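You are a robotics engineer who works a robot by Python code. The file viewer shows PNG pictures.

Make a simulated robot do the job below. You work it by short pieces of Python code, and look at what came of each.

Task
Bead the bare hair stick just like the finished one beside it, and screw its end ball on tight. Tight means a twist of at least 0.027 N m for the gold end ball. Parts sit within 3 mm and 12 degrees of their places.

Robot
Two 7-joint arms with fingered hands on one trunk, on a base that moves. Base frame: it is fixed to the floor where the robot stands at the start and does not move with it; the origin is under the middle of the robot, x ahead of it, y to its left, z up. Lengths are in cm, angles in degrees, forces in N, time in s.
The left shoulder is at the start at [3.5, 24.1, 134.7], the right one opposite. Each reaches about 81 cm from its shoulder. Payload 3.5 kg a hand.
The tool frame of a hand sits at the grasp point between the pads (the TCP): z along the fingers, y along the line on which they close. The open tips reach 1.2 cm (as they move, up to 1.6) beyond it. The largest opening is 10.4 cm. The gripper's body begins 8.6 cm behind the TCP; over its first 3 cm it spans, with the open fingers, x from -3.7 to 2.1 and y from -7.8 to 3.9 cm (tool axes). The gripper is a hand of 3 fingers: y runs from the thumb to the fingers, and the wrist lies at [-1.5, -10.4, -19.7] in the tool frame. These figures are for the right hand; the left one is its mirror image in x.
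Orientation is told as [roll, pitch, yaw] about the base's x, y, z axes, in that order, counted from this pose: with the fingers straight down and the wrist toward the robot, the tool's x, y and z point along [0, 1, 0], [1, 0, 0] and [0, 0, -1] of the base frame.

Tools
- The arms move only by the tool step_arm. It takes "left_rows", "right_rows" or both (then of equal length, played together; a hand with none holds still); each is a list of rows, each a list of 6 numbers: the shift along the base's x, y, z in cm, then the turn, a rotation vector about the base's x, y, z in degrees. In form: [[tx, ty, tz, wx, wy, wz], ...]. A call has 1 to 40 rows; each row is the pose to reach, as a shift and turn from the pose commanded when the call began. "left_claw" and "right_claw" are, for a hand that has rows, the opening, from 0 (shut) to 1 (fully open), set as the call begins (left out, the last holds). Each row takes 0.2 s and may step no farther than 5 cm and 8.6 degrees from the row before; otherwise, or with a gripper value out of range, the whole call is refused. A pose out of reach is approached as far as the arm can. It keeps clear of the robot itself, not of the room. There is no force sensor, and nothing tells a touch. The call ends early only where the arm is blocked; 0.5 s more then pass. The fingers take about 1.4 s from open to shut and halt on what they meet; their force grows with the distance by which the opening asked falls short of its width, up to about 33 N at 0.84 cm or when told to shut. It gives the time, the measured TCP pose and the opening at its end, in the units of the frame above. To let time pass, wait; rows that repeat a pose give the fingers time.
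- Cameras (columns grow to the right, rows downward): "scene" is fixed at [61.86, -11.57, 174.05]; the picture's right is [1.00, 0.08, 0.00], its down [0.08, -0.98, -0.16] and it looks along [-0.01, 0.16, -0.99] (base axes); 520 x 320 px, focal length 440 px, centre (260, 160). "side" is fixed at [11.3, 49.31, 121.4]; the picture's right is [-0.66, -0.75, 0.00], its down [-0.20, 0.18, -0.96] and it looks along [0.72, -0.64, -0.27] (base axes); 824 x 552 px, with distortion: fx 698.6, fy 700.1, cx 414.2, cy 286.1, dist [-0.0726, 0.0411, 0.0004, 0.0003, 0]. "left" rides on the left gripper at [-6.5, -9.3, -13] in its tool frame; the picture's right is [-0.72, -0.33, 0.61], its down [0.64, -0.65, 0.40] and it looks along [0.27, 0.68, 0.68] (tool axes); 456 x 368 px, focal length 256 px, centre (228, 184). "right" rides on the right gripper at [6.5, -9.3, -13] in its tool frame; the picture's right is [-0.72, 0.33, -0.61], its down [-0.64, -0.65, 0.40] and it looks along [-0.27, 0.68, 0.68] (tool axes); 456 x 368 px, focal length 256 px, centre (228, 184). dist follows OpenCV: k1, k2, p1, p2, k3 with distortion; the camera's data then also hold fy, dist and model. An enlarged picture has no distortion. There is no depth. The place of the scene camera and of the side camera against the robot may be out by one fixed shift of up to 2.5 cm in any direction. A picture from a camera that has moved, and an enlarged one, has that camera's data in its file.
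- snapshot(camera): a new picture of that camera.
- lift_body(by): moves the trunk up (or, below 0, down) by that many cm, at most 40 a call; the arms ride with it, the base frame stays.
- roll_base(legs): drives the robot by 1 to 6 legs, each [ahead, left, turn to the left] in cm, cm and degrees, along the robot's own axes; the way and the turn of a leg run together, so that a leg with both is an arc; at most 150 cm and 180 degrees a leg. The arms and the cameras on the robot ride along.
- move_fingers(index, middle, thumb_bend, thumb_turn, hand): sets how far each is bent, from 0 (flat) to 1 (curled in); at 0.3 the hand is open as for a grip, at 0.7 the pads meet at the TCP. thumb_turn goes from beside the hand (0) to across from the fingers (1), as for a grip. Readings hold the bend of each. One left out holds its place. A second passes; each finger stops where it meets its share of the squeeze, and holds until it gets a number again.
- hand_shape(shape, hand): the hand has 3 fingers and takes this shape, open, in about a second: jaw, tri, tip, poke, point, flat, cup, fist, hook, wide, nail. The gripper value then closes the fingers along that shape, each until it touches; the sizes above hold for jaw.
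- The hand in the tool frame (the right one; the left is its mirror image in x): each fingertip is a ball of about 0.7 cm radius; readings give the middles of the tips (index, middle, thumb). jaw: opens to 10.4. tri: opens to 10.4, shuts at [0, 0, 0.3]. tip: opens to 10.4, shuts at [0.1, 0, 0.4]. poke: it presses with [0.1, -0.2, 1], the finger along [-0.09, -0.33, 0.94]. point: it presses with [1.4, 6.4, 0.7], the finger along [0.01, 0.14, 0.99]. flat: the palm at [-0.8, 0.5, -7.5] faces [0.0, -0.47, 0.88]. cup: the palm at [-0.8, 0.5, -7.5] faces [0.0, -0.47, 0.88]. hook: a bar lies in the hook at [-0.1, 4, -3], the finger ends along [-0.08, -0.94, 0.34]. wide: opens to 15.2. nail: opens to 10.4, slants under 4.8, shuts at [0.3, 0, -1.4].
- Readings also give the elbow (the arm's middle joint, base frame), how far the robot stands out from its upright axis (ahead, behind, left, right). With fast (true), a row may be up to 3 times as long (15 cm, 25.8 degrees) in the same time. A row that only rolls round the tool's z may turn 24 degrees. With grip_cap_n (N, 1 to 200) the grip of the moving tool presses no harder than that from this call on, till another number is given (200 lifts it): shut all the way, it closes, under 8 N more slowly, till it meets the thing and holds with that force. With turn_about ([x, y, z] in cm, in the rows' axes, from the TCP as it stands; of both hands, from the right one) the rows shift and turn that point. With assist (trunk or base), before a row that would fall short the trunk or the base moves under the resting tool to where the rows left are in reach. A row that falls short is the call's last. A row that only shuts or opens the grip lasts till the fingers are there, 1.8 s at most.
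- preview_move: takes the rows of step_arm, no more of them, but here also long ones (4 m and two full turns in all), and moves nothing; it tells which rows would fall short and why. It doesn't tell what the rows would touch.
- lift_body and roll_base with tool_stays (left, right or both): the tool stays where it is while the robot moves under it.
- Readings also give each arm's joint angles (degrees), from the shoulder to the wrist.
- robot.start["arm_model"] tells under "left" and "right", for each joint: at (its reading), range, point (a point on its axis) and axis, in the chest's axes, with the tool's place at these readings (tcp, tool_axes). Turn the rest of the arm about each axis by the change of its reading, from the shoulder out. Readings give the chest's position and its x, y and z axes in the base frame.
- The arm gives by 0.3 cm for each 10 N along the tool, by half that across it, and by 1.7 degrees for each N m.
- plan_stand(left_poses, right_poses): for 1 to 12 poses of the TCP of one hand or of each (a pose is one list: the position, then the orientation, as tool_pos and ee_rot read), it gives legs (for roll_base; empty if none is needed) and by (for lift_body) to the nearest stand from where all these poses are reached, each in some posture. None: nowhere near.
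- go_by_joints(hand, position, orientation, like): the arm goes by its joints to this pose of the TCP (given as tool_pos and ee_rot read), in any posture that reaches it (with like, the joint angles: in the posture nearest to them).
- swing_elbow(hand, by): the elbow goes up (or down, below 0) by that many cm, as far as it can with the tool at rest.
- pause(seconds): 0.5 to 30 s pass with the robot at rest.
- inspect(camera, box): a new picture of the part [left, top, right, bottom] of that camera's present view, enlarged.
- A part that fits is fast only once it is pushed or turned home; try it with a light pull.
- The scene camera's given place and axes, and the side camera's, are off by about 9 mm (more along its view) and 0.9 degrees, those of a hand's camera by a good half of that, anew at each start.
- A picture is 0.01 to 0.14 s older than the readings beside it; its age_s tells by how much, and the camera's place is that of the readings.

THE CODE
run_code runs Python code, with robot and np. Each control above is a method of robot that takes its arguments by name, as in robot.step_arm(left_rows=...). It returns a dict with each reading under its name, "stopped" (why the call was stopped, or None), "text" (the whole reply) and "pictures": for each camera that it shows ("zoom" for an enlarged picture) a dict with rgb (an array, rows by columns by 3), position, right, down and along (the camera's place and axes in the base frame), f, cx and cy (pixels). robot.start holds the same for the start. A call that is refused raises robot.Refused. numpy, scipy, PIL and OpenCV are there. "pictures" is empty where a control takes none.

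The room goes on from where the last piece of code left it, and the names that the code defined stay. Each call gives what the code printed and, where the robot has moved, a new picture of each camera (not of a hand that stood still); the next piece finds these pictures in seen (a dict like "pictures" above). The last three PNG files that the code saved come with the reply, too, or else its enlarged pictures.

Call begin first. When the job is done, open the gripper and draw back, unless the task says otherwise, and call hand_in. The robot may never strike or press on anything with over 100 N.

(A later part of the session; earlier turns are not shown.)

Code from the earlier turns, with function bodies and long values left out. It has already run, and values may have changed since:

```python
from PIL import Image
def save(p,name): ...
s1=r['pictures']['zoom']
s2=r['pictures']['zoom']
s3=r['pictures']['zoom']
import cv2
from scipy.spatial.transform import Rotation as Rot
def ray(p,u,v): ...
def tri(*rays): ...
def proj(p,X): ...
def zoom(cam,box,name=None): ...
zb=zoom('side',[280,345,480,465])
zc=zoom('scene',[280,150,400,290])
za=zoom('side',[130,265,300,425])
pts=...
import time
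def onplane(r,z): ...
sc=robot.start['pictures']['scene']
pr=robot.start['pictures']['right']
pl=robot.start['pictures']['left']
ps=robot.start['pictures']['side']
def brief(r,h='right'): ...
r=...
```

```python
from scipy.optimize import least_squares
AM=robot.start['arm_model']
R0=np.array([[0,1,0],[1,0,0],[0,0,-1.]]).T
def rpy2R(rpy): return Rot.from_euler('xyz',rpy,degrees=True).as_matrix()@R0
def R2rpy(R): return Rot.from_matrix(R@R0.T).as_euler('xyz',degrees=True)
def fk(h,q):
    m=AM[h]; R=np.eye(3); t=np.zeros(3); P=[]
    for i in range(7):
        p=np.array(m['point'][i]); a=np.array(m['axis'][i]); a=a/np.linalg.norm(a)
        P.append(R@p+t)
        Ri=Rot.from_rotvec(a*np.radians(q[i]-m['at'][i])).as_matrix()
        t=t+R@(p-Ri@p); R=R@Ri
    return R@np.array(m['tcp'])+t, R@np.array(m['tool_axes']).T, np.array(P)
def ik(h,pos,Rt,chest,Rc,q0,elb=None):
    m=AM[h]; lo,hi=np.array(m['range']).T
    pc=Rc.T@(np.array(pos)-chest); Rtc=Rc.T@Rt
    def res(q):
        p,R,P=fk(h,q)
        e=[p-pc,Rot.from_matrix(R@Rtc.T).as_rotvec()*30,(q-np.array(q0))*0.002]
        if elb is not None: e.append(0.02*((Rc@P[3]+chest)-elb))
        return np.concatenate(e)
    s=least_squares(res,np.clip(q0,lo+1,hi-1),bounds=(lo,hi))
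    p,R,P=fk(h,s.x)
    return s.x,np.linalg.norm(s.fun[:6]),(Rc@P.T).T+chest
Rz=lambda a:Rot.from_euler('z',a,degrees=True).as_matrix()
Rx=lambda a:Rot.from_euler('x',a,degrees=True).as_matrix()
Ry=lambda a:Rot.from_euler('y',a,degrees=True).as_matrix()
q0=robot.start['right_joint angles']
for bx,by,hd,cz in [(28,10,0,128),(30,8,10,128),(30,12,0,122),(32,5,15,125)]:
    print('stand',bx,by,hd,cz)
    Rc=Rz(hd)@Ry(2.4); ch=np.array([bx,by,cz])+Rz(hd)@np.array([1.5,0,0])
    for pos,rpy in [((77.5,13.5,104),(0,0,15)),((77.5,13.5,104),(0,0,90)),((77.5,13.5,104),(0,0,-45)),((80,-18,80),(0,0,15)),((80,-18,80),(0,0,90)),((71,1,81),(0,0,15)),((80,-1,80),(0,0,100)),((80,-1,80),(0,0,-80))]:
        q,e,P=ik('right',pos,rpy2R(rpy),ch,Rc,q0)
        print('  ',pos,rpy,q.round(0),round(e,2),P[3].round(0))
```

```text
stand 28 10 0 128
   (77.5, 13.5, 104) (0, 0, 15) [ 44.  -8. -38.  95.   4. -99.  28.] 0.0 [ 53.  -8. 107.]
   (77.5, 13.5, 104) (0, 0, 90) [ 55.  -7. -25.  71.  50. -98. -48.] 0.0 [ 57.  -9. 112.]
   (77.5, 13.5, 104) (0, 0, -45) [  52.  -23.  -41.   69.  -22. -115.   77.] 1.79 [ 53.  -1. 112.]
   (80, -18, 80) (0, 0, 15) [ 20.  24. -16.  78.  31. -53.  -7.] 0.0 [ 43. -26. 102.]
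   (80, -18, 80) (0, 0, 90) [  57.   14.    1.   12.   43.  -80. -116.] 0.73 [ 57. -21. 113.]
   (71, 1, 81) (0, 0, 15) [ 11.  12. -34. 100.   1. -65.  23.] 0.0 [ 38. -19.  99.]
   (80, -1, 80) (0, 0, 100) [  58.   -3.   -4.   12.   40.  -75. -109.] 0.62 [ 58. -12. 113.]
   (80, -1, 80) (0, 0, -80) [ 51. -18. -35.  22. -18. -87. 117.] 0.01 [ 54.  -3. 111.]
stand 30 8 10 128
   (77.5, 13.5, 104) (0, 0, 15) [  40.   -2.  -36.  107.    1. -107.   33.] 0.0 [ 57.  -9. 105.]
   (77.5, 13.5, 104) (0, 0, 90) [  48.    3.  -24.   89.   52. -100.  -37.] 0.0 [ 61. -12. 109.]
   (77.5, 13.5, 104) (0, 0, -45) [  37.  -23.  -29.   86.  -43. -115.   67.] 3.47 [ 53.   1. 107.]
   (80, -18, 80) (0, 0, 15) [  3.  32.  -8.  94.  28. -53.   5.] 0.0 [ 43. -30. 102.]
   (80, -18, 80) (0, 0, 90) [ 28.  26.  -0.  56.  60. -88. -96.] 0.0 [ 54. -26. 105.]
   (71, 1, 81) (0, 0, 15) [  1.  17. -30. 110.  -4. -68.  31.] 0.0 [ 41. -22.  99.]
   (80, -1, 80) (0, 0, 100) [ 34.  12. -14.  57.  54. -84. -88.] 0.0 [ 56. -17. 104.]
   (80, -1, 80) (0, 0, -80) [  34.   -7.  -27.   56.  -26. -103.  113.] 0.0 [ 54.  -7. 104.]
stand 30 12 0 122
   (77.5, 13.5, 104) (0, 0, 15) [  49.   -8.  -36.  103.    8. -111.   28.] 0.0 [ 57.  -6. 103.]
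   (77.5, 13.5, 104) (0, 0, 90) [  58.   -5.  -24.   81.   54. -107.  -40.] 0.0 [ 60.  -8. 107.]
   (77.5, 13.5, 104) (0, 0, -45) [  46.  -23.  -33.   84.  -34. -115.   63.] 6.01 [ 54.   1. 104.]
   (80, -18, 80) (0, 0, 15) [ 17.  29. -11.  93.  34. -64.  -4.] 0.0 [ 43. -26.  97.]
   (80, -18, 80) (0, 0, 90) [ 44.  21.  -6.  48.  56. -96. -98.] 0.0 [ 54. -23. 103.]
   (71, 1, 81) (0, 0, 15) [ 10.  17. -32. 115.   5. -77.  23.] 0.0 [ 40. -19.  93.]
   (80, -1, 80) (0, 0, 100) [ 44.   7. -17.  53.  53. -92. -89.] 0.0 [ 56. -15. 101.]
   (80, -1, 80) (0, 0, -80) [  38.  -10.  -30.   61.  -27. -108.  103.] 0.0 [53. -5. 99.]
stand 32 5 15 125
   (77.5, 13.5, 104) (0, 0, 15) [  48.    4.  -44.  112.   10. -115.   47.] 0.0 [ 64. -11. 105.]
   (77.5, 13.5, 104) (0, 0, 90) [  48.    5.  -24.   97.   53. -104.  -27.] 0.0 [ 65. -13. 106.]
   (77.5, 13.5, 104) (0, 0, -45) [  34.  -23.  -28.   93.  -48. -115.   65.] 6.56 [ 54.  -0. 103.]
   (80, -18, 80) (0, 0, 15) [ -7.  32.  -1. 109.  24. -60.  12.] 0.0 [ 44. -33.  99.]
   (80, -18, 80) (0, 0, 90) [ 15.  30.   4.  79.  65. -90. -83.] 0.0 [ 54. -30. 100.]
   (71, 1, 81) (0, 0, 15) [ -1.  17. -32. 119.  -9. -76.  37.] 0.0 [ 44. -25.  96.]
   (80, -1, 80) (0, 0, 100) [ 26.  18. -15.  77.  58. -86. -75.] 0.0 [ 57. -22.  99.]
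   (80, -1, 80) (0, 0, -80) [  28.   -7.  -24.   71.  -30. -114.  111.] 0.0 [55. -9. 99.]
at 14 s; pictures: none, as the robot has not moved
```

```python
LAST=r
CMD={}
def upd(r):
    global LAST; LAST=r; return r
def meas(h,r=None):
    r=r or LAST
    return np.array(r[h+'_tool_pos'],float),rpy2R(r[h+'_ee_rot'])
def sync(h): CMD[h]=meas(h)
def mkrows(h,pos,R,step=2.0,astep=5.0,hold=1,p0R0=None):
    p0,Rr=p0R0 or CMD[h]
    d=np.array(pos,float)-p0; w=Rot.from_matrix(R@Rr.T).as_rotvec(degrees=True)
    n=int(max(1,np.ceil(np.linalg.norm(d)/step),np.ceil(np.linalg.norm(w)/astep)))
    rows=[list(np.r_[d,w]*(i+1)/n) for i in range(n)]
    return [[float(x) for x in r_] for r_ in rows+[rows[-1]]*hold]
def move(h,pos=None,R=None,d=None,step=2.0,astep=5.0,hold=1,claw=None,cap=None,quiet=False):
    p0,Rr=CMD[h]
    if pos is None: pos=p0+(np.array(d,float) if d is not None else 0)
    pos=np.array(pos,float)
    if R is None: R=Rr
    rows=mkrows(h,pos,R,step,astep,hold)
    if len(rows)>40:
        mid=Rot.from_rotvec(Rot.from_matrix(R@Rr.T).as_rotvec()/2).as_matrix()@Rr
        r=move(h,(p0+pos)/2,mid,step=step,astep=astep,hold=0,claw=claw,cap=cap,quiet=True)
        if r['stopped']: return r
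        return move(h,pos,R,step=step,astep=astep,hold=hold,quiet=quiet)
    kw={h+'_rows':rows}
    if claw is not None: kw[h+'_claw']=float(claw)
    if cap is not None: kw['grip_cap_n']=float(cap)
    r=upd(robot.step_arm(**kw))
    pm,Rm=meas(h)
    if r['stopped']:
        print('STOPPED',r['stopped']); print(r['text']); sync(h)
    else: CMD[h]=(pos,R)
    e=np.linalg.norm(pm-pos); ea=np.degrees(Rot.from_matrix(Rm@R.T).magnitude())
    if not quiet or e>0.3 or ea>1.5: print('err',(pm-pos).round(2),round(ea,1),end=' '); brief(r,h)
    return r
def prev(h,pos,R):
    r=robot.preview_move(**{h+'_rows':mkrows(h,pos,R,4,8,0)}); print(r['text'])
sync('left');sync('right')
ch=np.array(LAST['chest position']);Rc=np.array(LAST['chest axes']).T
for pos,rpy in [((52,45,140),(0,-70,10)),((45,30,140),(0,-60,-20)),((50,30,135),(-40,-50,0)),((50,30,135),(40,-50,0))]:
    q,e,P=ik('left',pos,rpy2R(rpy),ch,Rc,LAST['left_joint angles'],elb=np.array([25,45,135]))
    print(pos,rpy,q.round(0),round(e,2),P[3].round(0),P[5].round(0))
    prev('left',pos,rpy2R(rpy))
```

```text
(52, 45, 140) (0, -70, 10) [ 11.  59.  17. 124.   8. -38.  50.] 0.01 [  9.  50. 121.] [ 30.  43. 137.]
left hand would fall short: row 4, 5, 6, 7, 8, 9, 10, 11 (row 4: joint 4 at its end (1 is at the shoulder); short by 3.9 cm and 6.0 degrees; another posture of the arm reaches the last pose; with assist the robot looks for a place from which the rows are in reach)
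left fingertips at the last pose, as now bent (base frame): [[52.8, 44.4, 141.1], [52.5, 46.1, 141.1], [51.8, 45.1, 138.9]]
(45, 30, 140) (0, -60, -20) [ 24.  43.  24. 137.  59. -60.  11.] 0.01 [ 14.  45. 116.] [ 25.  39. 141.]
left hand would fall short: row 3, 4, 5, 6, 7, 8, 9, 10 (row 3: joint 4 at its end (1 is at the shoulder); short by 3.7 cm and 6.0 degrees; another posture of the arm reaches the last pose; with assist the robot looks for a place from which the rows are in reach)
left fingertips at the last pose, as now bent (base frame): [[45.5, 29.0, 141.0], [46.1, 30.6, 141.0], [44.6, 30.2, 138.9]]
(50, 30, 135) (-40, -50, 0) [ 18.  54.  13. 117.  85. -38.  10.] 0.01 [ 11.  49. 119.] [ 32.  44. 136.]
every row is in reach
left fingertips at the last pose, as now bent (base frame): [[50.5, 29.2, 136.2], [51.3, 30.5, 135.5], [49.3, 29.9, 134.1]]
(50, 30, 135) (40, -50, 0) [  80.   49.  -71.  134.   -9. -113.   50.] 0.0 [ 25.  45. 131.] [ 31.  18. 137.]
every row is in reach
left fingertips at the last pose, as now bent (base frame): [[51.3, 29.7, 135.5], [50.5, 31.0, 136.2], [49.3, 30.3, 134.1]]
at 14 s; pictures: scene, side
```

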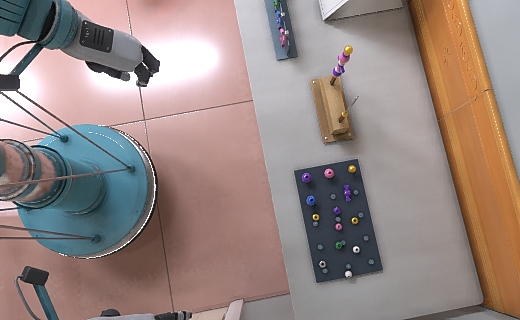

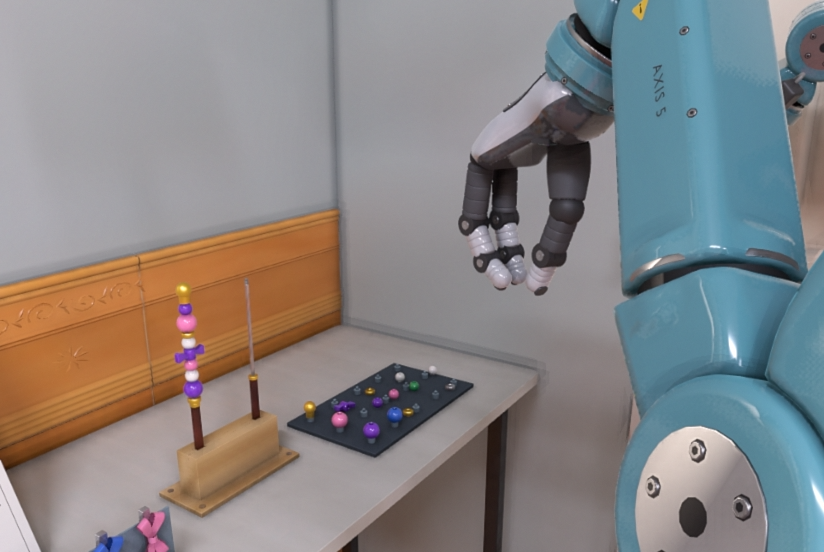

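```python
r=move('left',(56,24,124),rpy2R((0,-40,0)),step=3)
r=upd(robot.roll_base(legs=[[0,0,8],[30.5,3.5,0]])); print(r['text'])
sync('left');sync('right')
```

```text
err [-0.04  0.23 -0.02] 0.3 t 16.8 stop None left pos [55.96, 24.23, 123.98] rot [0.2, -40.1, 0.1] w 0.98 tri tips [[-0.81, 1.12, 0.35], [0.9, 1.37, 0.39], [0.04, -1.35, 0.3]] 
   q [31.3, 23.2, -11.2, 125.3, 6.5, -73.7, 22.9] elb [19.55, 35.42, 111.54] chest [1.53, -0.06, 134.88]
t: 19.8
left_tool_pos: [82.3, 39.89, 124.09]
left_ee_rot: [0.2, -40.0, 8.5]
left_gripper_width: 0.98
left_shape: tri
left_bend: [0.66, 0.66, 0.66, 1.0]
left_fingertips: [[-0.81, 1.12, 0.35], [0.9, 1.37, 0.39], [0.04, -1.35, 0.3]]
left_joint angles: [31.2, 23.2, -11.2, 125.4, 6.4, -73.7, 22.9]
left_elbow: [44.42, 45.91, 111.38]
right_tool_pos: [77.92, -9.81, 105.67]
right_ee_rot: [-0.1, 0.0, 8.2]
right_gripper_width: 10.36
right_shape: jaw
right_bend: [0.3, 0.3, 0.3, 0.97]
right_fingertips: [[0.57, 5.74, 0.35], [-1.08, 5.89, 0.45], [0.1, -5.93, 0.22]]
right_joint angles: [18.9, 25.4, -12.7, 124.9, 18.6, -97.5, 24.3]
right_elbow: [49.19, -26.12, 109.08]
trunk travel left (down, up): [-44.1, 31.3]
robot x, y, heading: [30.45, 7.68, 8.1]
stands out: [58.7, 24.0, 42.0, 43.2]
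chest position: [31.9, 8.15, 134.71]
chest axes: [[0.9889, 0.1422, -0.0431], [-0.1424, 0.9898, -0.0003], [0.0426, 0.0064, 0.9991]]
at 20 s; pictures: scene, right, left, side
```

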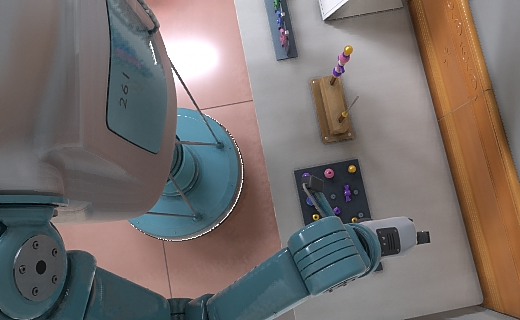

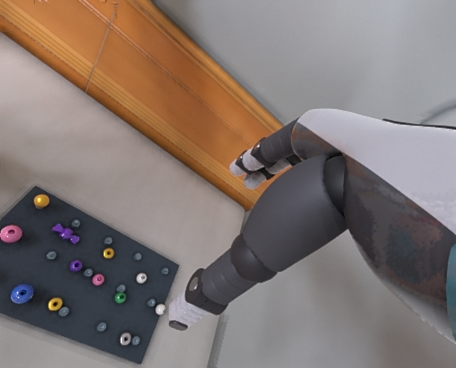

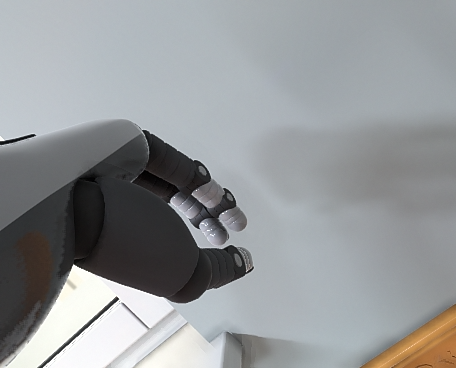

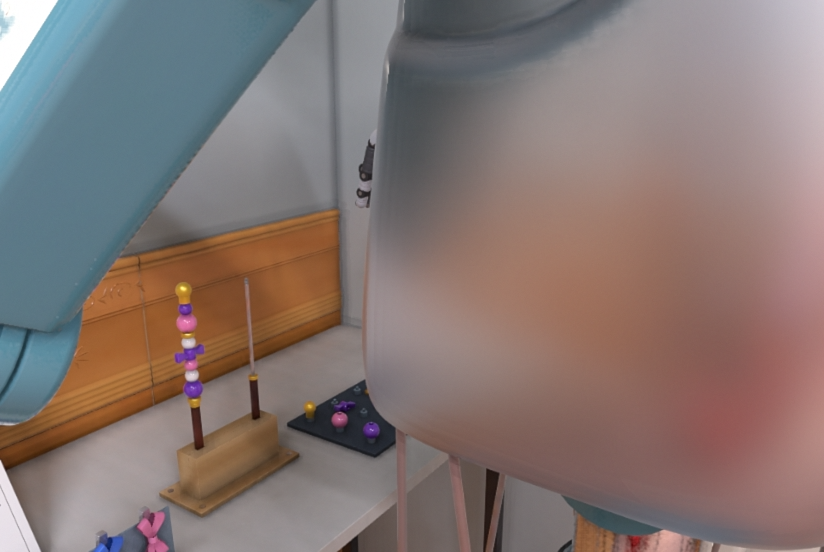

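```python
r=move('right',d=(0,6,0))
r=upd(robot.roll_base(legs=[[-4,-2.5,0]])); print(r['text'])
sync('left');sync('right')
```

```text
err [0.02 0.05 0.14] 0.0 t 20.9 stop None right pos [77.94, -3.76, 105.81] rot [-0.1, 0.0, 8.2] w 10.36 jaw tips [[0.57, 5.74, 0.35], [-1.08, 5.89, 0.45], [0.1, -5.93, 0.22]] 
   q [23.9, 18.4, -21.9, 122.5, 10.7, -100.8, 28.4] elb [51.48, -22.16, 108.88] chest [31.97, 8.09, 134.8]
t: 22.5
left_tool_pos: [78.63, 36.91, 124.01]
left_ee_rot: [0.2, -40.0, 8.4]
left_gripper_width: 0.98
left_shape: tri
left_bend: [0.66, 0.66, 0.66, 1.0]
left_fingertips: [[-0.81, 1.12, 0.35], [0.9, 1.37, 0.39], [0.04, -1.35, 0.3]]
left_joint angles: [31.2, 23.2, -11.2, 125.4, 6.4, -73.7, 22.9]
left_elbow: [41.17, 42.58, 111.29]
right_tool_pos: [74.37, -6.65, 105.72]
right_ee_rot: [-0.1, 0.0, 8.2]
right_gripper_width: 10.36
right_shape: jaw
right_bend: [0.3, 0.3, 0.3, 0.97]
right_fingertips: [[0.57, 5.74, 0.35], [-1.08, 5.89, 0.45], [0.1, -5.93, 0.22]]
right_joint angles: [23.9, 18.5, -21.8, 122.5, 10.8, -100.7, 28.4]
right_elbow: [47.78, -24.91, 108.69]
trunk travel left (down, up): [-44.1, 31.3]
robot x, y, heading: [27.37, 5.11, 8.1]
stands out: [58.6, 24.0, 42.0, 39.2]
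chest position: [28.29, 5.17, 134.82]
chest axes: [[0.9889, 0.1423, -0.0422], [-0.1424, 0.9898, 0.0], [0.0418, 0.006, 0.9991]]
at 22 s; pictures: scene, right, left, side
```

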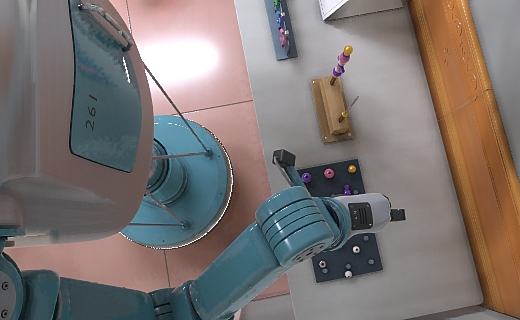

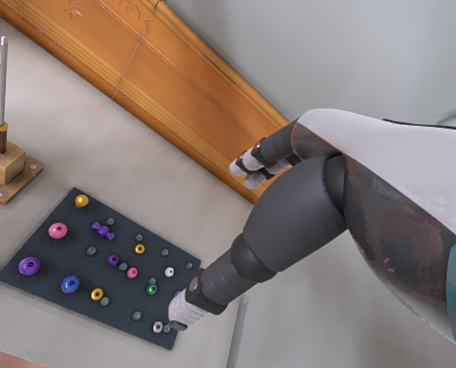

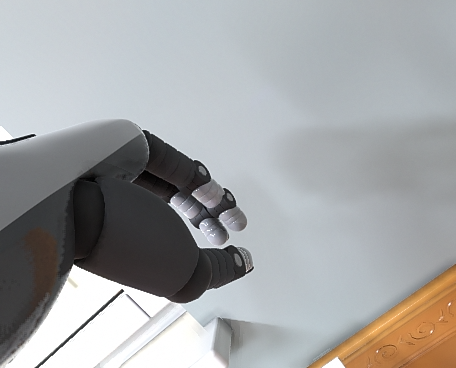

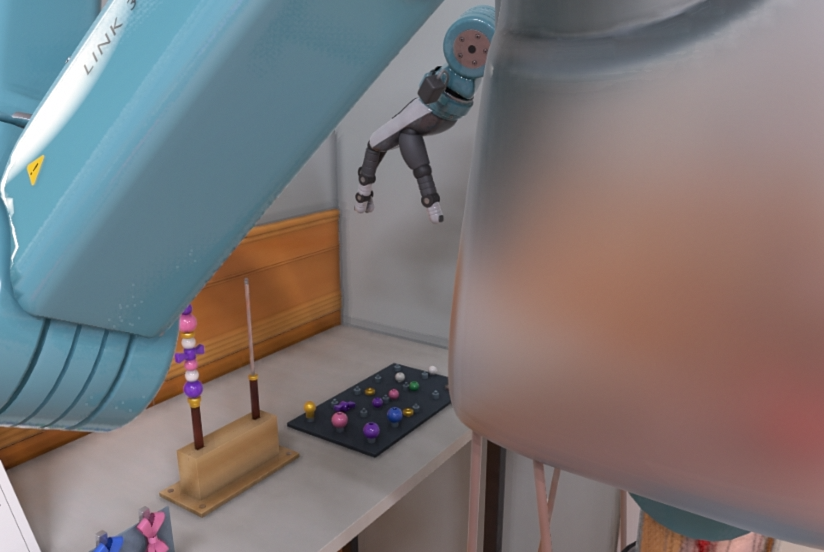

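```python
r=move('left',d=(-2,4,8))
r=upd(robot.swing_elbow(hand='left',by=12)); brief(r,'left'); sync('left')
r=upd(robot.hand_shape(shape='tip',hand='right'))
r=move('right',d=(0,0,0),claw=0.25)
```

```text
err [-0.12  0.03  0.07] 0.0 t 23.9 stop None left pos [76.51, 40.94, 132.08] rot [0.2, -40.0, 8.4] w 0.98 tri tips [[-0.81, 1.12, 0.35], [0.9, 1.37, 0.39], [0.04, -1.35, 0.3]] 
   q [42.5, 28.6, -4.2, 126.6, 19.5, -85.3, 19.7] elb [43.69, 45.98, 115.92] chest [28.3, 5.16, 134.82]
t 25.4 stop None left pos [76.53, 40.91, 132.07] rot [0.2, -40.0, 8.5] w 0.98 tri tips [[-0.81, 1.12, 0.35], [0.9, 1.37, 0.39], [0.04, -1.35, 0.3]] 
   q [61.0, 61.5, -39.5, 126.6, 28.0, -69.7, 55.1] elb [37.98, 56.47, 127.99] chest [28.28, 5.19, 134.69]
err [-0.03  0.03 -0.03] 0.0 t 28.4 stop None right pos [74.34, -6.62, 105.69] rot [-0.1, 0.0, 8.2] w 2.4 tip tips [[-0.06, 1.9, 0.33], [-0.95, -0.35, -4.68], [-0.02, -2.08, 0.32]] 
   q [23.9, 18.4, -21.9, 122.6, 10.7, -100.9, 28.4] elb [47.7, -25.17, 108.8] chest [28.3, 5.19, 134.69]
at 28 s; pictures: scene, right, left, side
```

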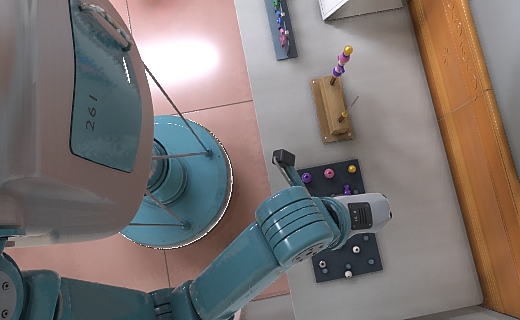

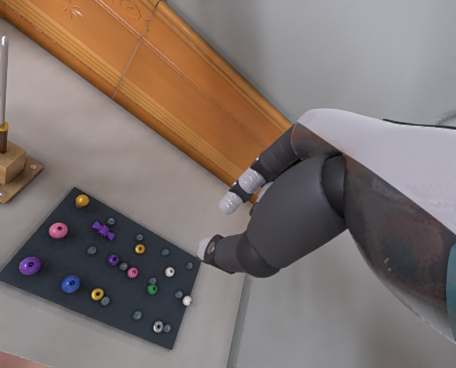

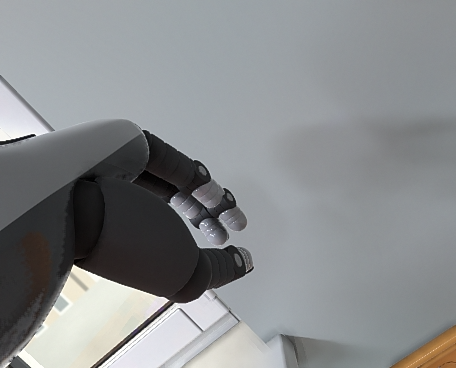

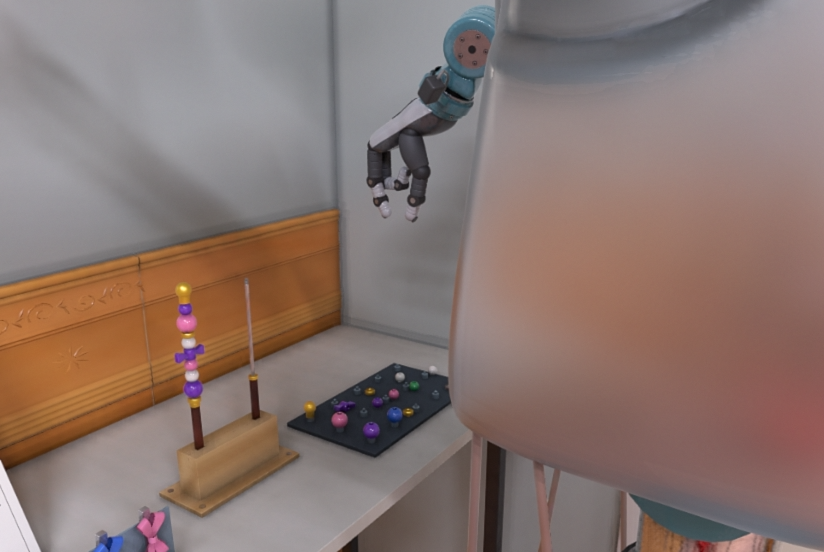

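```python
from scipy import ndimage as ndi
SIZE={'side':(824,552),'scene':(520,320),'right':(456,368),'left':(456,368)}
F0={'side':698.6,'scene':440,'right':256.5,'left':256.5}
CORR={c:np.zeros(6) for c in SIZE}
def camRt(p,corr=None):
    Rm=np.array([p['right'],p['down'],p['along']],float).T
    U,_,Vt=np.linalg.svd(Rm); Rm=U@Vt
    t=np.array(p['position'],float)
    if corr is not None:
        t=t+Rm@corr[:3]; Rm=Rm@Rot.from_rotvec(corr[3:],degrees=True).as_matrix()
    return Rm,t
def cproj(p,X,corr=None):
    Rm,t=camRt(p,CORR[p['cam']] if corr is None else corr); x=(np.atleast_2d(X)-t)@Rm
    uv=np.c_[p['cx']+p['f']*x[:,0]/x[:,2],p['cy']+p['f']*x[:,1]/x[:,2]]
    return uv[0] if np.ndim(X)==1 else uv
def cray(p,u,v,corr=None):
    Rm,t=camRt(p,CORR[p['cam']] if corr is None else corr)
    d=Rm@np.array([(u-p['cx'])/p['f'],(v-p['cy'])/p['f'],1]); return t,d/np.linalg.norm(d)
MOUNT={}
for h in('left','right'):
    p=robot.start['pictures'][h]; Rm,t=camRt(p); tp,TR=meas(h,robot.start)
    MOUNT[h]=(TR.T@Rm,TR.T@(t-tp))
def nominal(cam,pose=None):
    if cam in('side','scene'):
        p={k:v for k,v in robot.start['pictures'][cam].items() if k!='rgb'}
    else:
        tp,TR=pose or meas(cam); Rm=TR@MOUNT[cam][0]
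        p=dict(position=tp+TR@MOUNT[cam][1],right=Rm[:,0],down=Rm[:,1],along=Rm[:,2],f=256.5,cx=228.,cy=184.)
    p['cam']=cam; return p
def look(cam,X,mag=6,name=None):
    n=nominal(cam); u,v=cproj(n,np.array(X,float)); W,H=SIZE[cam]
    if cam=='side':
        x=(u-n['cx'])/n['f'];y=(v-n['cy'])/n['f'];r2=x*x+y*y;k=1-0.0726*r2+0.0411*r2*r2
        u=n['cx']+n['f']*x*k; v=n['cy']+n['f']*y*k
    w,h=W/mag/2,H/mag/2
    if not(0<u<W and 0<v<H): return None
    u=np.clip(u,w,W-w); v=np.clip(v,h,H-h)
    p=dict(zoom(cam,[u-w,v-h,u+w,v+h],name)); p['cam']=cam
    p['tool']={h_:meas(h_) for h_ in('left','right')}
    return p
def fit_sphere(p,X,rad,search=0.35,uv0=None,dbg=None,rtol=0.06):
    Rm,t=camRt(p,CORR[p['cam']]); dist=np.linalg.norm(np.array(X)-t)
    if uv0 is None: uv0=cproj(p,np.array(X,float))
    a=np.array([(uv0[0]-p['cx'])/p['f'],(uv0[1]-p['cy'])/p['f'],1]); a/=np.linalg.norm(a)
    e1=np.cross([0,1,0],a);e1/=np.linalg.norm(e1);e2=np.cross(a,e1)
    RP=40.; s=rad/dist/RP; N=int(RP*(1.3+search/rad))+2
    g=np.arange(-N,N+1)*s; D=a+g[None,:,None]*e1+g[:,None,None]*e2
    mx=(p['cx']+p['f']*D[...,0]/D[...,2]-0.5).astype('f4'); my=(p['cy']+p['f']*D[...,1]/D[...,2]-0.5).astype('f4')
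    im=cv2.remap(p['rgb'],mx,my,cv2.INTER_CUBIC,borderMode=cv2.BORDER_REPLICATE)
    L=cv2.GaussianBlur(np.sqrt(im.astype('f4'))*16,(0,0),1.0)
    gx=cv2.Sobel(L,cv2.CV_32F,1,0)/8; gy=cv2.Sobel(L,cv2.CV_32F,0,1)/8
    th=np.linspace(0,2*np.pi,72,endpoint=False); c,sn=np.cos(th),np.sin(th)
    S=int(search/rad*RP); best=(-1,)
    for rr in RP*np.arange(1-rtol,1+rtol+1e-6,0.02):
        acc=np.zeros((2*S+1,2*S+1))
        for ci,si in zip(c,sn):
            ox=N+int(round(rr*ci)); oy=N+int(round(rr*si))
            G=gx[oy-S:oy+S+1,ox-S:ox+S+1]*ci+gy[oy-S:oy+S+1,ox-S:ox+S+1]*si
            acc+=np.minimum(np.linalg.norm(G,axis=2),12)
        j,i=np.unravel_index(acc.argmax(),acc.shape)
        if acc.max()>best[0]: best=(acc.max(),i-S,j-S,rr)
    x=np.array(best[1:],float)
    for it in range(2):
        rs=x[2]+np.arange(-3,3.01,0.25); px=N+x[0]+np.outer(c,rs); py=N+x[1]+np.outer(sn,rs)
        G=np.sqrt(sum((ndi.map_coordinates(gx[...,k],[py,px],order=1)*c[:,None]+ndi.map_coordinates(gy[...,k],[py,px],order=1)*sn[:,None])**2 for k in range(3)))
        k=G.argmax(1); ok=(k>0)&(k<len(rs)-1)&(G.max(1)>3)
        ex=px[np.arange(72),k][ok]-N; ey=py[np.arange(72),k][ok]-N
        if ok.sum()<10: return None
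        so=least_squares(lambda q:np.hypot(ex-q[0],ey-q[1])-q[2],x,loss='cauchy',f_scale=0.5); x=so.x
    inl=(abs(so.fun)<0.9).sum()/72
    d=a+x[0]*s*e1+x[1]*s*e2
    uv=np.array([p['cx']+p['f']*d[0]/d[2],p['cy']+p['f']*d[1]/d[2]])
    if dbg is not None:
        im=cv2.resize(im,None,fx=2,fy=2,interpolation=cv2.INTER_CUBIC)
        for ci,si in zip(c[::2],sn[::2]): cv2.circle(im,(int(round((N+x[0]+x[2]*ci)*2+.5)),int(round((N+x[1]+x[2]*si)*2+.5))),1,(255,0,0),-1)
        im=cv2.resize(im,(160,160),interpolation=cv2.INTER_AREA); cv2.putText(im,'%.2f'%inl,(2,14),0,.5,(0,255,0)); dbg.append(im)
    return dict(uv=uv,ang=x[2]*s,r=x[2]*s*dist,inl=inl)
def mosaic(ims,name,n=6):
    h=max(i.shape[0] for i in ims);w=max(i.shape[1] for i in ims); n=min(n,len(ims))
    M=np.zeros((h*((len(ims)+n-1)//n),w*n,3),'u1')
    for k,i in enumerate(ims): M[k//n*h:k//n*h+i.shape[0],k%n*w:k%n*w+i.shape[1]]=i
    Image.fromarray(M).save(name)
PT={k:tri(ray(zb,*a),ray(zc,*b))[0] for k,(a,b) in pts.items()}
RAD=dict(Lpurple=1.,Lpink=1.,blue=1.,end=.8,spurple=.68,spink=.68,green=.68,white1=.68,white2=.68)
OBS=[]; dbg=[]
t0=time.time()
zb=dict(zb);zb['cam']='side';zc=dict(zc);zc['cam']='scene'
for k in RAD:
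    p=look('side',onplane(ray(zb,*pts[k][0]),PT[k][2])); uv0=cproj(p,onplane(ray(zb,*pts[k][0]),PT[k][2]))
    f=fit_sphere(p,PT[k],RAD[k],uv0=uv0,dbg=dbg,rtol=.1); print(k,f); OBS.append((k,p,f))
print(time.time()-t0)
for k in RAD:
    p=dict(s1 if k in('Lpurple','Lpink','blue','end','spurple') else s2); p['cam']='scene'
    uv0=cproj(p,onplane(ray(zc,*pts[k][1]),PT[k][2]))
    f=fit_sphere(p,PT[k],RAD[k],uv0=uv0,dbg=dbg,rtol=.1); print(k,f); OBS.append((k,p,f))
p=look('right',PT['spurple'],mag=2.0,name='b.png')
for k in RAD: print(k,cproj(p,PT[k]))
mosaic(dbg,'a.png')
```

```text
Lpurple {'uv': array([413.117, 275.922]), 'ang': np.float64(0.011302673770302692), 'r': np.float64(0.9831005841975217), 'inl': np.float64(0.8888888888888888)}
Lpink {'uv': array([413.548, 274.452]), 'ang': np.float64(0.011008189769458063), 'r': np.float64(0.9861059720244542), 'inl': np.float64(0.9583333333333334)}
blue {'uv': array([412.558, 275.968]), 'ang': np.float64(0.010842257926575954), 'r': np.float64(0.9817089623458432), 'inl': np.float64(0.8333333333333334)}
end {'uv': array([413.493, 277.116]), 'ang': np.float64(0.008395023732464642), 'r': np.float64(0.7744265874742533), 'inl': np.float64(0.7916666666666666)}
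spurple {'uv': array([413.085, 276.402]), 'ang': np.float64(0.007156654321627388), 'r': np.float64(0.685351808393387), 'inl': np.float64(0.9166666666666666)}
spink {'uv': array([412.619, 275.504]), 'ang': np.float64(0.00711994460443831), 'r': np.float64(0.6986254465184261), 'inl': np.float64(0.9722222222222222)}
green {'uv': array([412.594, 275.412]), 'ang': np.float64(0.006794229218534946), 'r': np.float64(0.6829947269130752), 'inl': np.float64(0.8194444444444444)}
white1 {'uv': array([412.821, 275.451]), 'ang': np.float64(0.006708563900813847), 'r': np.float64(0.6936188273545426), 'inl': np.float64(0.8055555555555556)}
white2 {'uv': array([412.137, 275.832]), 'ang': np.float64(0.006509772890883056), 'r': np.float64(0.6876719249082557), 'inl': np.float64(0.75)}
25.260176181793213
Lpurple {'uv': array([94.983, 94.562]), 'ang': np.float64(0.010397520919085142), 'r': np.float64(0.9803503538009598), 'inl': np.float64(0.9166666666666666)}
Lpink {'uv': array([215.73 ,  71.858]), 'ang': np.float64(0.01033387096984529), 'r': np.float64(0.9823026798157084), 'inl': np.float64(1.0)}
blue {'uv': array([120.225, 216.172]), 'ang': np.float64(0.010400684724296103), 'r': np.float64(0.9758763093083789), 'inl': np.float64(0.9861111111111112)}
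end {'uv': array([338.015,  47.883]), 'ang': np.float64(0.00821009007062299), 'r': np.float64(0.7851954726436249), 'inl': np.float64(0.875)}
spurple {'uv': array([256.746, 271.639]), 'ang': np.float64(0.007158836538451452), 'r': np.float64(0.6823761513374114), 'inl': np.float64(0.875)}
spink {'uv': array([241.307,  34.06 ]), 'ang': np.float64(0.007203461448128549), 'r': np.float64(0.6863221104063445), 'inl': np.float64(0.9861111111111112)}
green {'uv': array([241.01 , 125.677]), 'ang': np.float64(0.007193085523782751), 'r': np.float64(0.6846838378437082), 'inl': np.float64(0.9027777777777778)}
white1 {'uv': array([327.98 , 146.088]), 'ang': np.float64(0.007160236076807772), 'r': np.float64(0.6867996324068023), 'inl': np.float64(1.0)}
white2 {'uv': array([289.765, 267.815]), 'ang': np.float64(0.007210584276083796), 'r': np.float64(0.6903150700365888), 'inl': np.float64(0.9722222222222222)}
Lpurple [ 70.809 190.9  ]
Lpink [122.329 121.501]
blue [150.546 226.898]
end [168.028  61.597]
spurple [230.828 179.91 ]
spink [269.753 205.263]
green [308.606 238.06 ]
white1 [341.634 204.029]
white2 [377.761 260.766]
at 28 s; pictures: b.png, a.png
```

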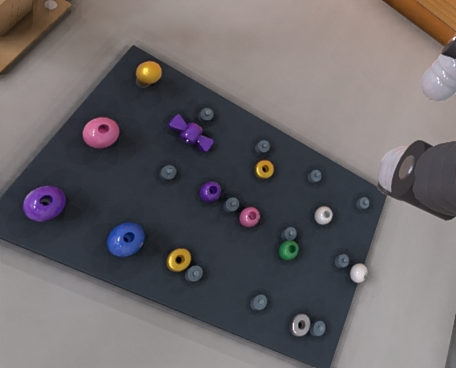

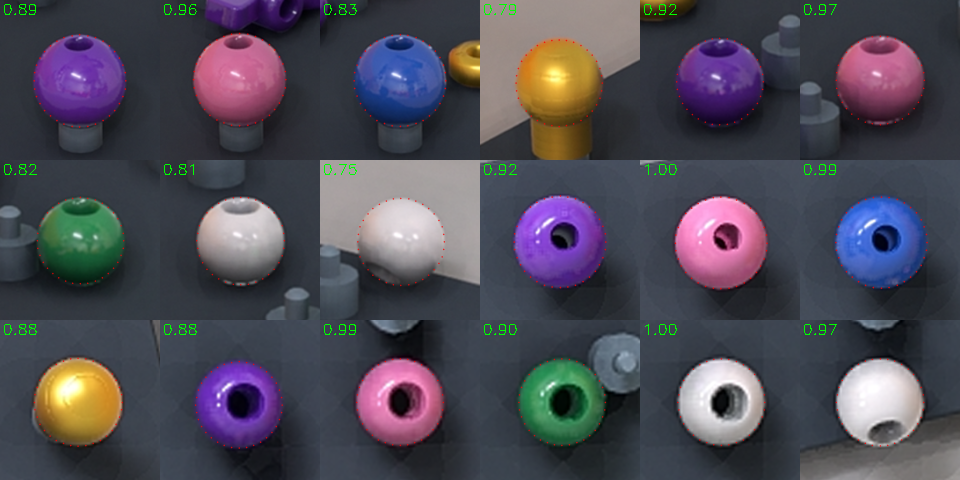

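```python
man=dict(Lpurple=(44,203),Lpink=(101,132),blue=(126,240),end=(149,72),spurple=(210,191),spink=(250,217),green=(289,250),white1=(324,215),white2=(359,273))
p_first=p; dbg=[]
for k in RAD:
    f=fit_sphere(p,PT[k],RAD[k],uv0=np.array(man[k],float),dbg=dbg,rtol=.12); OBS.append((k,p,f))
    o,d=cray(p,*f['uv']); print(k,(o+d*RAD[k]/f['ang']).round(2),PT[k].round(2),f['inl'])
def bundle(verbose=True):
    keys=sorted({o[0] for o in OBS}); cams=['right','side','scene']+(['left'] if any(o[1]['cam']=='left' for o in OBS) else [])
    x0=np.concatenate([CORR[c] for c in cams]+[PT[k] for k in keys]); n=6*len(cams)
    def res(x,full=False):
        C={c:x[6*i:6*i+6] for i,c in enumerate(cams)}; P={k:x[n+3*i:n+3*i+3] for i,k in enumerate(keys)}
        e=[]
        for k,p,f in OBS:
            Rm,t=camRt(p,C[p['cam']]); xx=(P[k]-t)@Rm; dist=np.linalg.norm(xx)
            d=np.array([(f['uv'][0]-p['cx'])/p['f'],(f['uv'][1]-p['cy'])/p['f'],1]); d/=np.linalg.norm(d)
            e.append((xx-d*dist)/0.04)
        if full: return np.array(e)*0.04
        pr=[C[c]/np.array([.4]*3+[.4]*3) if c in('left','right') else C[c]/np.array([1.5]*3+[.7]*3) for c in cams]
        return np.concatenate(e+pr)
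    s=least_squares(res,x0,loss='soft_l1',f_scale=2)
    for i,c in enumerate(cams): CORR[c]=s.x[6*i:6*i+6]
    for i,k in enumerate(keys): PT[k]=s.x[n+3*i:n+3*i+3]
    E=res(s.x,True)
    if verbose:
        for c in cams: print(c,CORR[c],'rms',np.sqrt(np.mean([np.sum(e**2) for e,o in zip(E,OBS) if o[1]['cam']==c])).round(3))
        for k in keys: print(k,PT[k])
    return E
E=bundle()
def survey(cam,keys,center,mag,dbg,search=0.5,minin=0.6):
    p=look(cam,center,mag=mag)
    if p is None: return None
    H,W=p['rgb'].shape[:2]
    for k in keys:
        u,v=cproj(p,PT[k])
        m=1.3*RAD[k]/np.linalg.norm(PT[k]-p['position'])*p['f']
        if not(m<u<W-m and m<v<H-m): continue
        f=fit_sphere(p,PT[k],RAD[k],search=search,dbg=dbg,rtol=.04)
        if f and f['inl']>minin and abs(f['r']/RAD[k]-1)<.05: OBS.append((k,p,f))
    return p
mosaic(dbg,'a.png',9)
```

```text
Lpurple [70.52  1.73 80.01] [71.6   1.25 81.15] 0.9583333333333334
Lpink [75.28  2.97 80.15] [76.3   2.61 81.17] 1.0
blue [71.82 -3.1  79.85] [72.88 -3.53 81.22] 1.0
end [80.24  4.31 80.15] [81.07  3.9  81.65] 0.7222222222222222
spurple [77.06 -4.75 80.32] [78.53 -5.2  80.42] 0.75
spink [77.52 -7.99 80.47] [79.1  -8.57 80.39] 0.8333333333333334
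green [ 77.69 -11.78  80.44] [ 79.25 -12.43  80.47] 0.7916666666666666
white1 [ 81.12 -12.22  80.87] [ 82.98 -12.98  80.5 ] 0.9305555555555556
white2 [ 79.81 -17.26  80.74] [ 81.6  -18.16  80.6 ] 0.75
right [ 0.09  -0.062  0.009  0.114  0.053 -0.103] rms 0.004
side [ 1.141  0.813 -0.164 -0.344  0.196 -0.082] rms 0.003
scene [-0.062 -0.737  0.45   0.346 -0.033  0.533] rms 0.003
Lpink [75.391  2.938 80.319]
Lpurple [70.614  1.671 80.321]
blue [71.882 -3.122 80.343]
end [80.174  4.21  80.722]
green [ 78.227 -12.074  79.492]
spink [78.074 -8.201 79.458]
spurple [77.532 -4.86  79.474]
white1 [ 81.962 -12.657  79.482]
white2 [ 80.525 -17.817  79.55 ]
at 28 s; pictures: a.png
```

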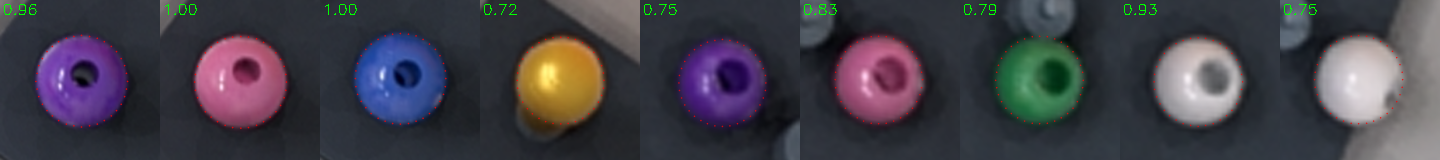

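```python
for k,(a,b),rr in [('Fball',((306,85),(285,28)),.8),('Fpink',((317,199),(273,52)),1.),('Fpurple',((338,424),(252,93)),1.)]:
    za=dict(za);za['cam']='side';s3=dict(s3);s3['cam']='scene'
    PT[k],e=tri(cray(za,*a),cray(s3,*b)); RAD[k]=rr; print(k,PT[k],e)
dbg=[]
for k in('Fball','Fpink','Fpurple'):
    p=look('side',PT[k]); f=fit_sphere(p,PT[k],RAD[k],dbg=dbg); OBS.append((k,p,f))
    if k=='Fball':
        p=look('scene',PT[k]); f=fit_sphere(p,PT[k],RAD[k],dbg=dbg); OBS.append((k,p,f))
TR=['Lpurple','Lpink','blue','end','spurple','spink','green','white1','white2']
for pos,rpy in [((78,-8,93),(0,0,8)),((78,-5,93),(0,0,50)),((78,-8,93),(0,0,-25)),((80,-4,93),(0,-20,15))]:
    r=move('right',pos,rpy2R(rpy),hold=2)
    if r['stopped']: break
    survey('right',TR,PT['Lpink'],2.5,dbg); survey('right',TR,PT['spink'],2.5,dbg)
    E=bundle(False)
E=bundle(); mosaic(dbg,'a.png',10)
```

```text
Fball [ 74.658  21.876 101.15 ] [0.05381548323286338, 0.0538154832328546]
Fpink [74.619 21.847 97.645] [0.014473578872626732, 0.01447357887261722]
Fpurple [74.533 21.876 90.487] [0.0016052612245130047, 0.0016052612244980657]
err [-0.16 -0.09  0.17] 0.2 t 30.4 stop None right pos [77.84, -8.09, 93.17] rot [-0.1, 0.0, 8.2] w 2.57 tip tips [[-0.06, 1.9, 0.33], [-0.95, -0.35, -4.68], [-0.02, -2.08, 0.32]] 
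   q [16.8, 19.0, -22.8, 102.1, 7.6, -73.8, 26.3] elb [44.7, -25.8, 106.96] chest [28.3, 5.19, 134.69]
err [-0.15 -0.16 -0.01] 0.1 t 32.7 stop None right pos [77.85, -5.16, 92.99] rot [-0.1, 0.0, 49.9] w 2.57 tip tips [[-0.06, 1.9, 0.33], [-0.95, -0.35, -4.68], [-0.02, -2.08, 0.32]] 
   q [26.7, 27.8, -30.5, 91.5, 44.9, -63.3, -15.4] elb [48.74, -29.12, 110.49] chest [28.29, 5.19, 134.69]
err [ 0.02 -0.24  0.04] 0.1 t 36.5 stop None right pos [78.02, -8.24, 93.04] rot [0.1, 0.0, -25.0] w 2.57 tip tips [[-0.06, 1.9, 0.33], [-0.95, -0.35, -4.68], [-0.02, -2.08, 0.32]] 
   q [20.3, 11.4, -27.9, 97.3, -13.6, -89.0, 58.6] elb [45.82, -21.18, 107.0] chest [28.29, 5.17, 134.73]
err [-0.08 -0.11  0.03] 0.1 t 38.8 stop None right pos [79.92, -4.11, 93.03] rot [-0.1, -20.1, 15.0] w 2.57 tip tips [[-0.06, 1.9, 0.33], [-0.95, -0.35, -4.68], [-0.02, -2.08, 0.32]] 
   q [16.1, 27.1, -37.7, 100.7, -6.7, -48.0, 44.8] elb [43.99, -29.34, 108.18] chest [28.28, 5.2, 134.74]
right [-0.248  0.968 -0.284  0.206  0.911  0.814] rms 0.053
side [ 0.63   1.083 -0.064 -0.296  0.965  0.195] rms 0.009
scene [-0.471 -0.182  0.895  0.497  0.068  1.401] rms 0.009
Fball [ 74.69   21.265 100.886]
Fpink [69.764 23.397 99.209]
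Fpurple [70.047 23.265 92.44 ]
Lpink [75.099  2.418 80.13 ]
Lpurple [70.32   1.219 80.122]
blue [71.51  -3.581 80.15 ]
end [79.902  3.607 80.536]
green [ 77.68  -12.588  79.34 ]
spink [77.592 -8.724 79.298]
spurple [77.106 -5.39  79.304]
white1 [ 81.402 -13.232  79.34 ]
white2 [ 79.877 -18.332  79.385]
at 39 s; pictures: scene, right, side, a.png
```

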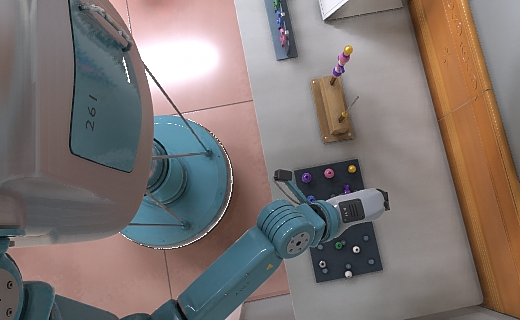

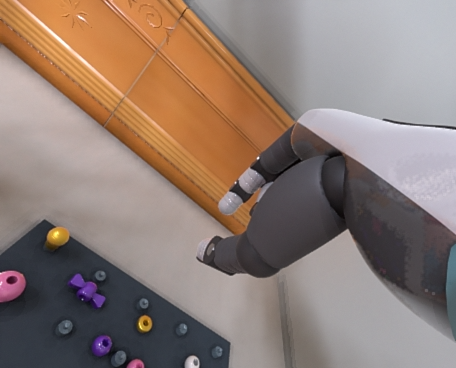

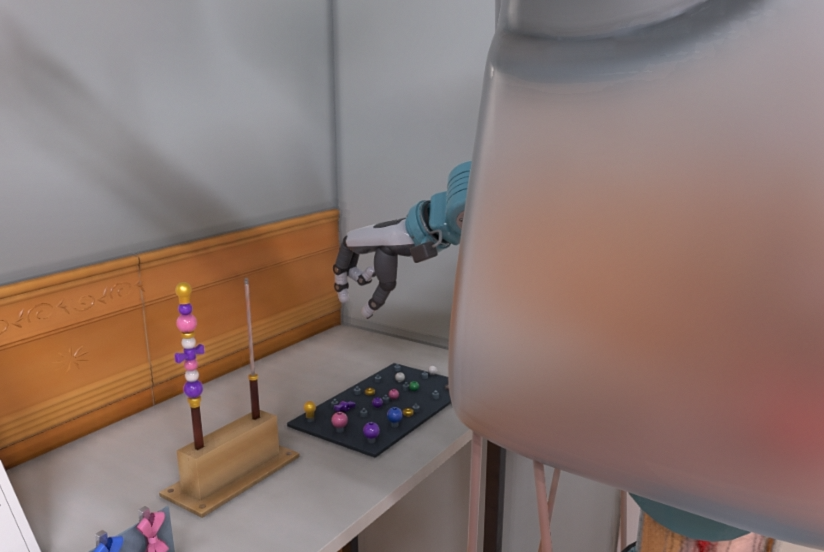

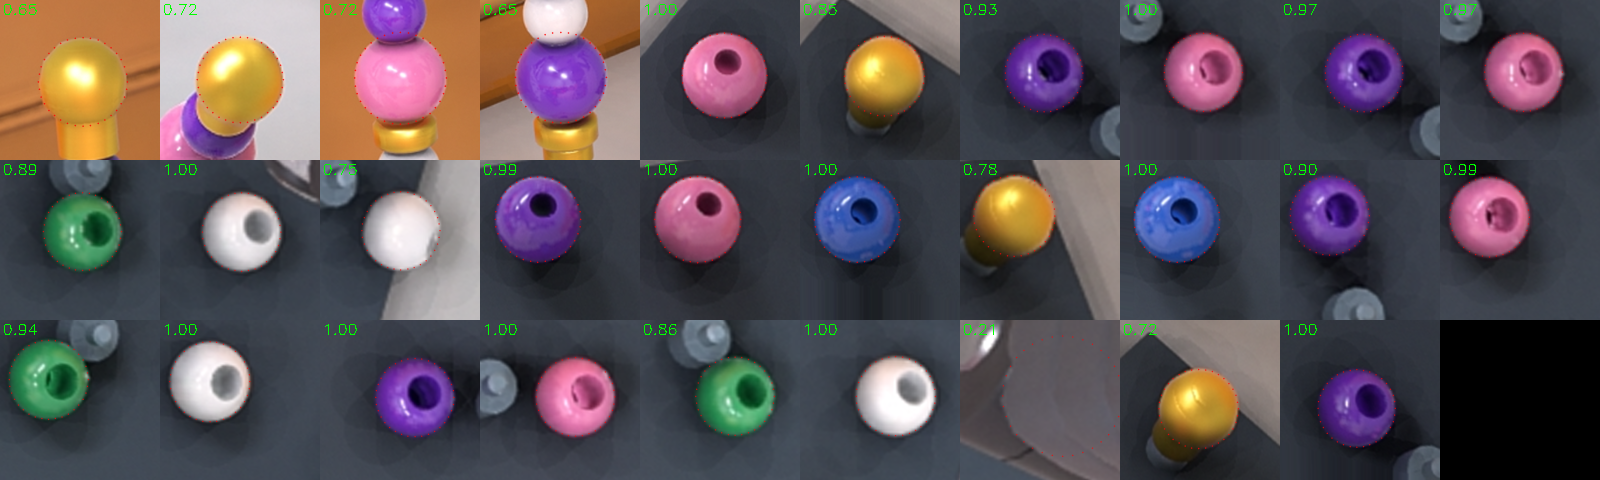

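```python
OBS=[o for o in OBS if o[0] not in('Fpink','Fpurple')]
dbg=[]
for pos,rpy in [((78,-6,91),(20,0,10)),((78,-8,91),(-20,0,10)),((76,-6,90),(0,15,20)),((74,-3,88),(0,0,30))]:
    r=move('right',pos,rpy2R(rpy),hold=2)
    if r['stopped']: break
    survey('right',TR,PT['Lpink'],2.5,dbg); survey('right',TR,PT['spink'],2.5,dbg)
    E=bundle(False)
E=bundle()
g={}
for e,o in zip(E,OBS):
    if o[1]['cam']=='right': g.setdefault(tuple(o[1]['tool']['right'][0]),[]).append(e)
for k,v in g.items(): print(np.array(k),len(v),np.mean(v,0),np.std(v,0))
def tips(h='right',r=None):
    r=r or LAST; p,R=meas(h,r); return p+np.array(r[h+'_fingertips'])@R.T
def draw(p,items,scale=1):
    im=cv2.resize(p['rgb'],None,fx=scale,fy=scale,interpolation=cv2.INTER_CUBIC) if scale!=1 else p['rgb'].copy()
    Rm,t=camRt(p,CORR[p['cam']])
    for X,rad,*col in items:
        col=col[0] if col else (255,0,0); X=np.array(X,float)
        a=(X-t)/np.linalg.norm(X-t); e1=np.cross(a,[0,0,1.]);e1/=np.linalg.norm(e1);e2=np.cross(a,e1)
        th=np.linspace(0,2*np.pi,36,endpoint=False)
        for u,v in np.r_[cproj(p,X+rad*(np.outer(np.cos(th),e1)+np.outer(np.sin(th),e2))),[cproj(p,X)]]:
            cv2.circle(im,(int(u*scale),int(v*scale)),1,col,-1)
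    return im
T=tips(); mid=(T[0]+T[2])/2
p=look('right',mid,4); Image.fromarray(draw(p,[(T[0],.7),(T[2],.7)],2)).save('b.png')
p=look('side',mid,6); Image.fromarray(draw(p,[(T[0],.7),(T[2],.7)])).save('c.png')
```

```text
err [-0.05 -0.1  -0.05] 0.1 t 40.4 stop None right pos [77.95, -6.1, 90.95] rot [20.0, 0.1, 9.9] w 2.57 tip tips [[-0.06, 1.9, 0.33], [-0.95, -0.35, -4.68], [-0.02, -2.08, 0.32]] 
   q [22.0, 34.8, -36.5, 94.2, 34.3, -49.3, 38.6] elb [46.56, -32.81, 111.06] chest [28.29, 5.19, 134.74]
err [-0.13 -0.08  0.06] 0.3 t 42.5 stop None right pos [77.87, -8.08, 91.06] rot [-19.9, -0.3, 9.9] w 2.57 tip tips [[-0.06, 1.9, 0.33], [-0.95, -0.35, -4.68], [-0.02, -2.08, 0.32]] 
   q [30.2, 25.5, -51.7, 95.3, -2.3, -80.2, 42.1] elb [49.81, -26.86, 110.37] chest [28.31, 5.09, 134.77]
err [-0.13 -0.09  0.02] 0.2 t 44.2 stop None right pos [75.87, -6.09, 90.02] rot [-0.1, 14.8, 19.9] w 2.57 tip tips [[-0.06, 1.9, 0.33], [-0.95, -0.35, -4.68], [-0.02, -2.08, 0.32]] 
   q [32.6, 26.9, -43.6, 89.2, 29.4, -75.0, 26.8] elb [50.9, -27.79, 111.61] chest [28.3, 5.11, 134.77]
err [-0.09 -0.05  0.01] 0.4 t 45.6 stop None right pos [73.91, -3.05, 88.01] rot [0.3, 0.1, 29.8] w 2.57 tip tips [[-0.06, 1.9, 0.33], [-0.95, -0.35, -4.68], [-0.02, -2.08, 0.32]] 
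   q [22.5, 30.1, -45.3, 97.1, 20.5, -56.2, 25.1] elb [46.79, -30.27, 109.92] chest [28.32, 5.11, 134.77]
right [-0.089  0.809 -0.616  0.512  0.627  0.064] rms 0.056
side [ 1.775  0.882 -0.826 -0.304  0.209 -0.129] rms 0.008
scene [-0.866 -0.443 -0.043  0.289  0.109  0.521] rms 0.009
Fball [ 74.168  21.593 101.122]
Lpink [74.947  2.522 80.191]
Lpurple [70.137  1.241 80.19 ]
blue [71.416 -3.575 80.21 ]
end [79.777  3.793 80.583]
green [ 77.801 -12.594  79.368]
spink [77.651 -8.691 79.34 ]
spurple [77.1   -5.34  79.354]
white1 [ 81.581 -13.193  79.369]
white2 [ 80.114 -18.372  79.433]
[ 74.34  -6.62 105.69] 9 [ 0.003 -0.01   0.006] [0.007 0.01  0.003]
[77.84 -8.09 93.17] 9 [0.05  0.021 0.012] [0.007 0.007 0.01 ]
[77.85 -5.16 92.99] 9 [-0.031 -0.005 -0.01 ] [0.016 0.01  0.01 ]
[78.02 -8.24 93.04] 4 [-0.138  0.031 -0.046] [0.02  0.003 0.011]
[79.92 -4.11 93.03] 2 [-0.089 -0.112 -0.009] [0.002 0.016 0.026]
[77.95 -6.1  90.95] 8 [ 0.013 -0.008  0.007] [0.004 0.01  0.002]
[77.87 -8.08 91.06] 6 [ 0.008  0.025 -0.002] [0.006 0.007 0.007]
[75.87 -6.09 90.02] 8 [ 0.    -0.021  0.003] [0.004 0.007 0.003]
[73.91 -3.05 88.01] 7 [ 0.013  0.006 -0.002] [0.012 0.012 0.006]
at 46 s; pictures: scene, right, side, b.png, c.png
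```

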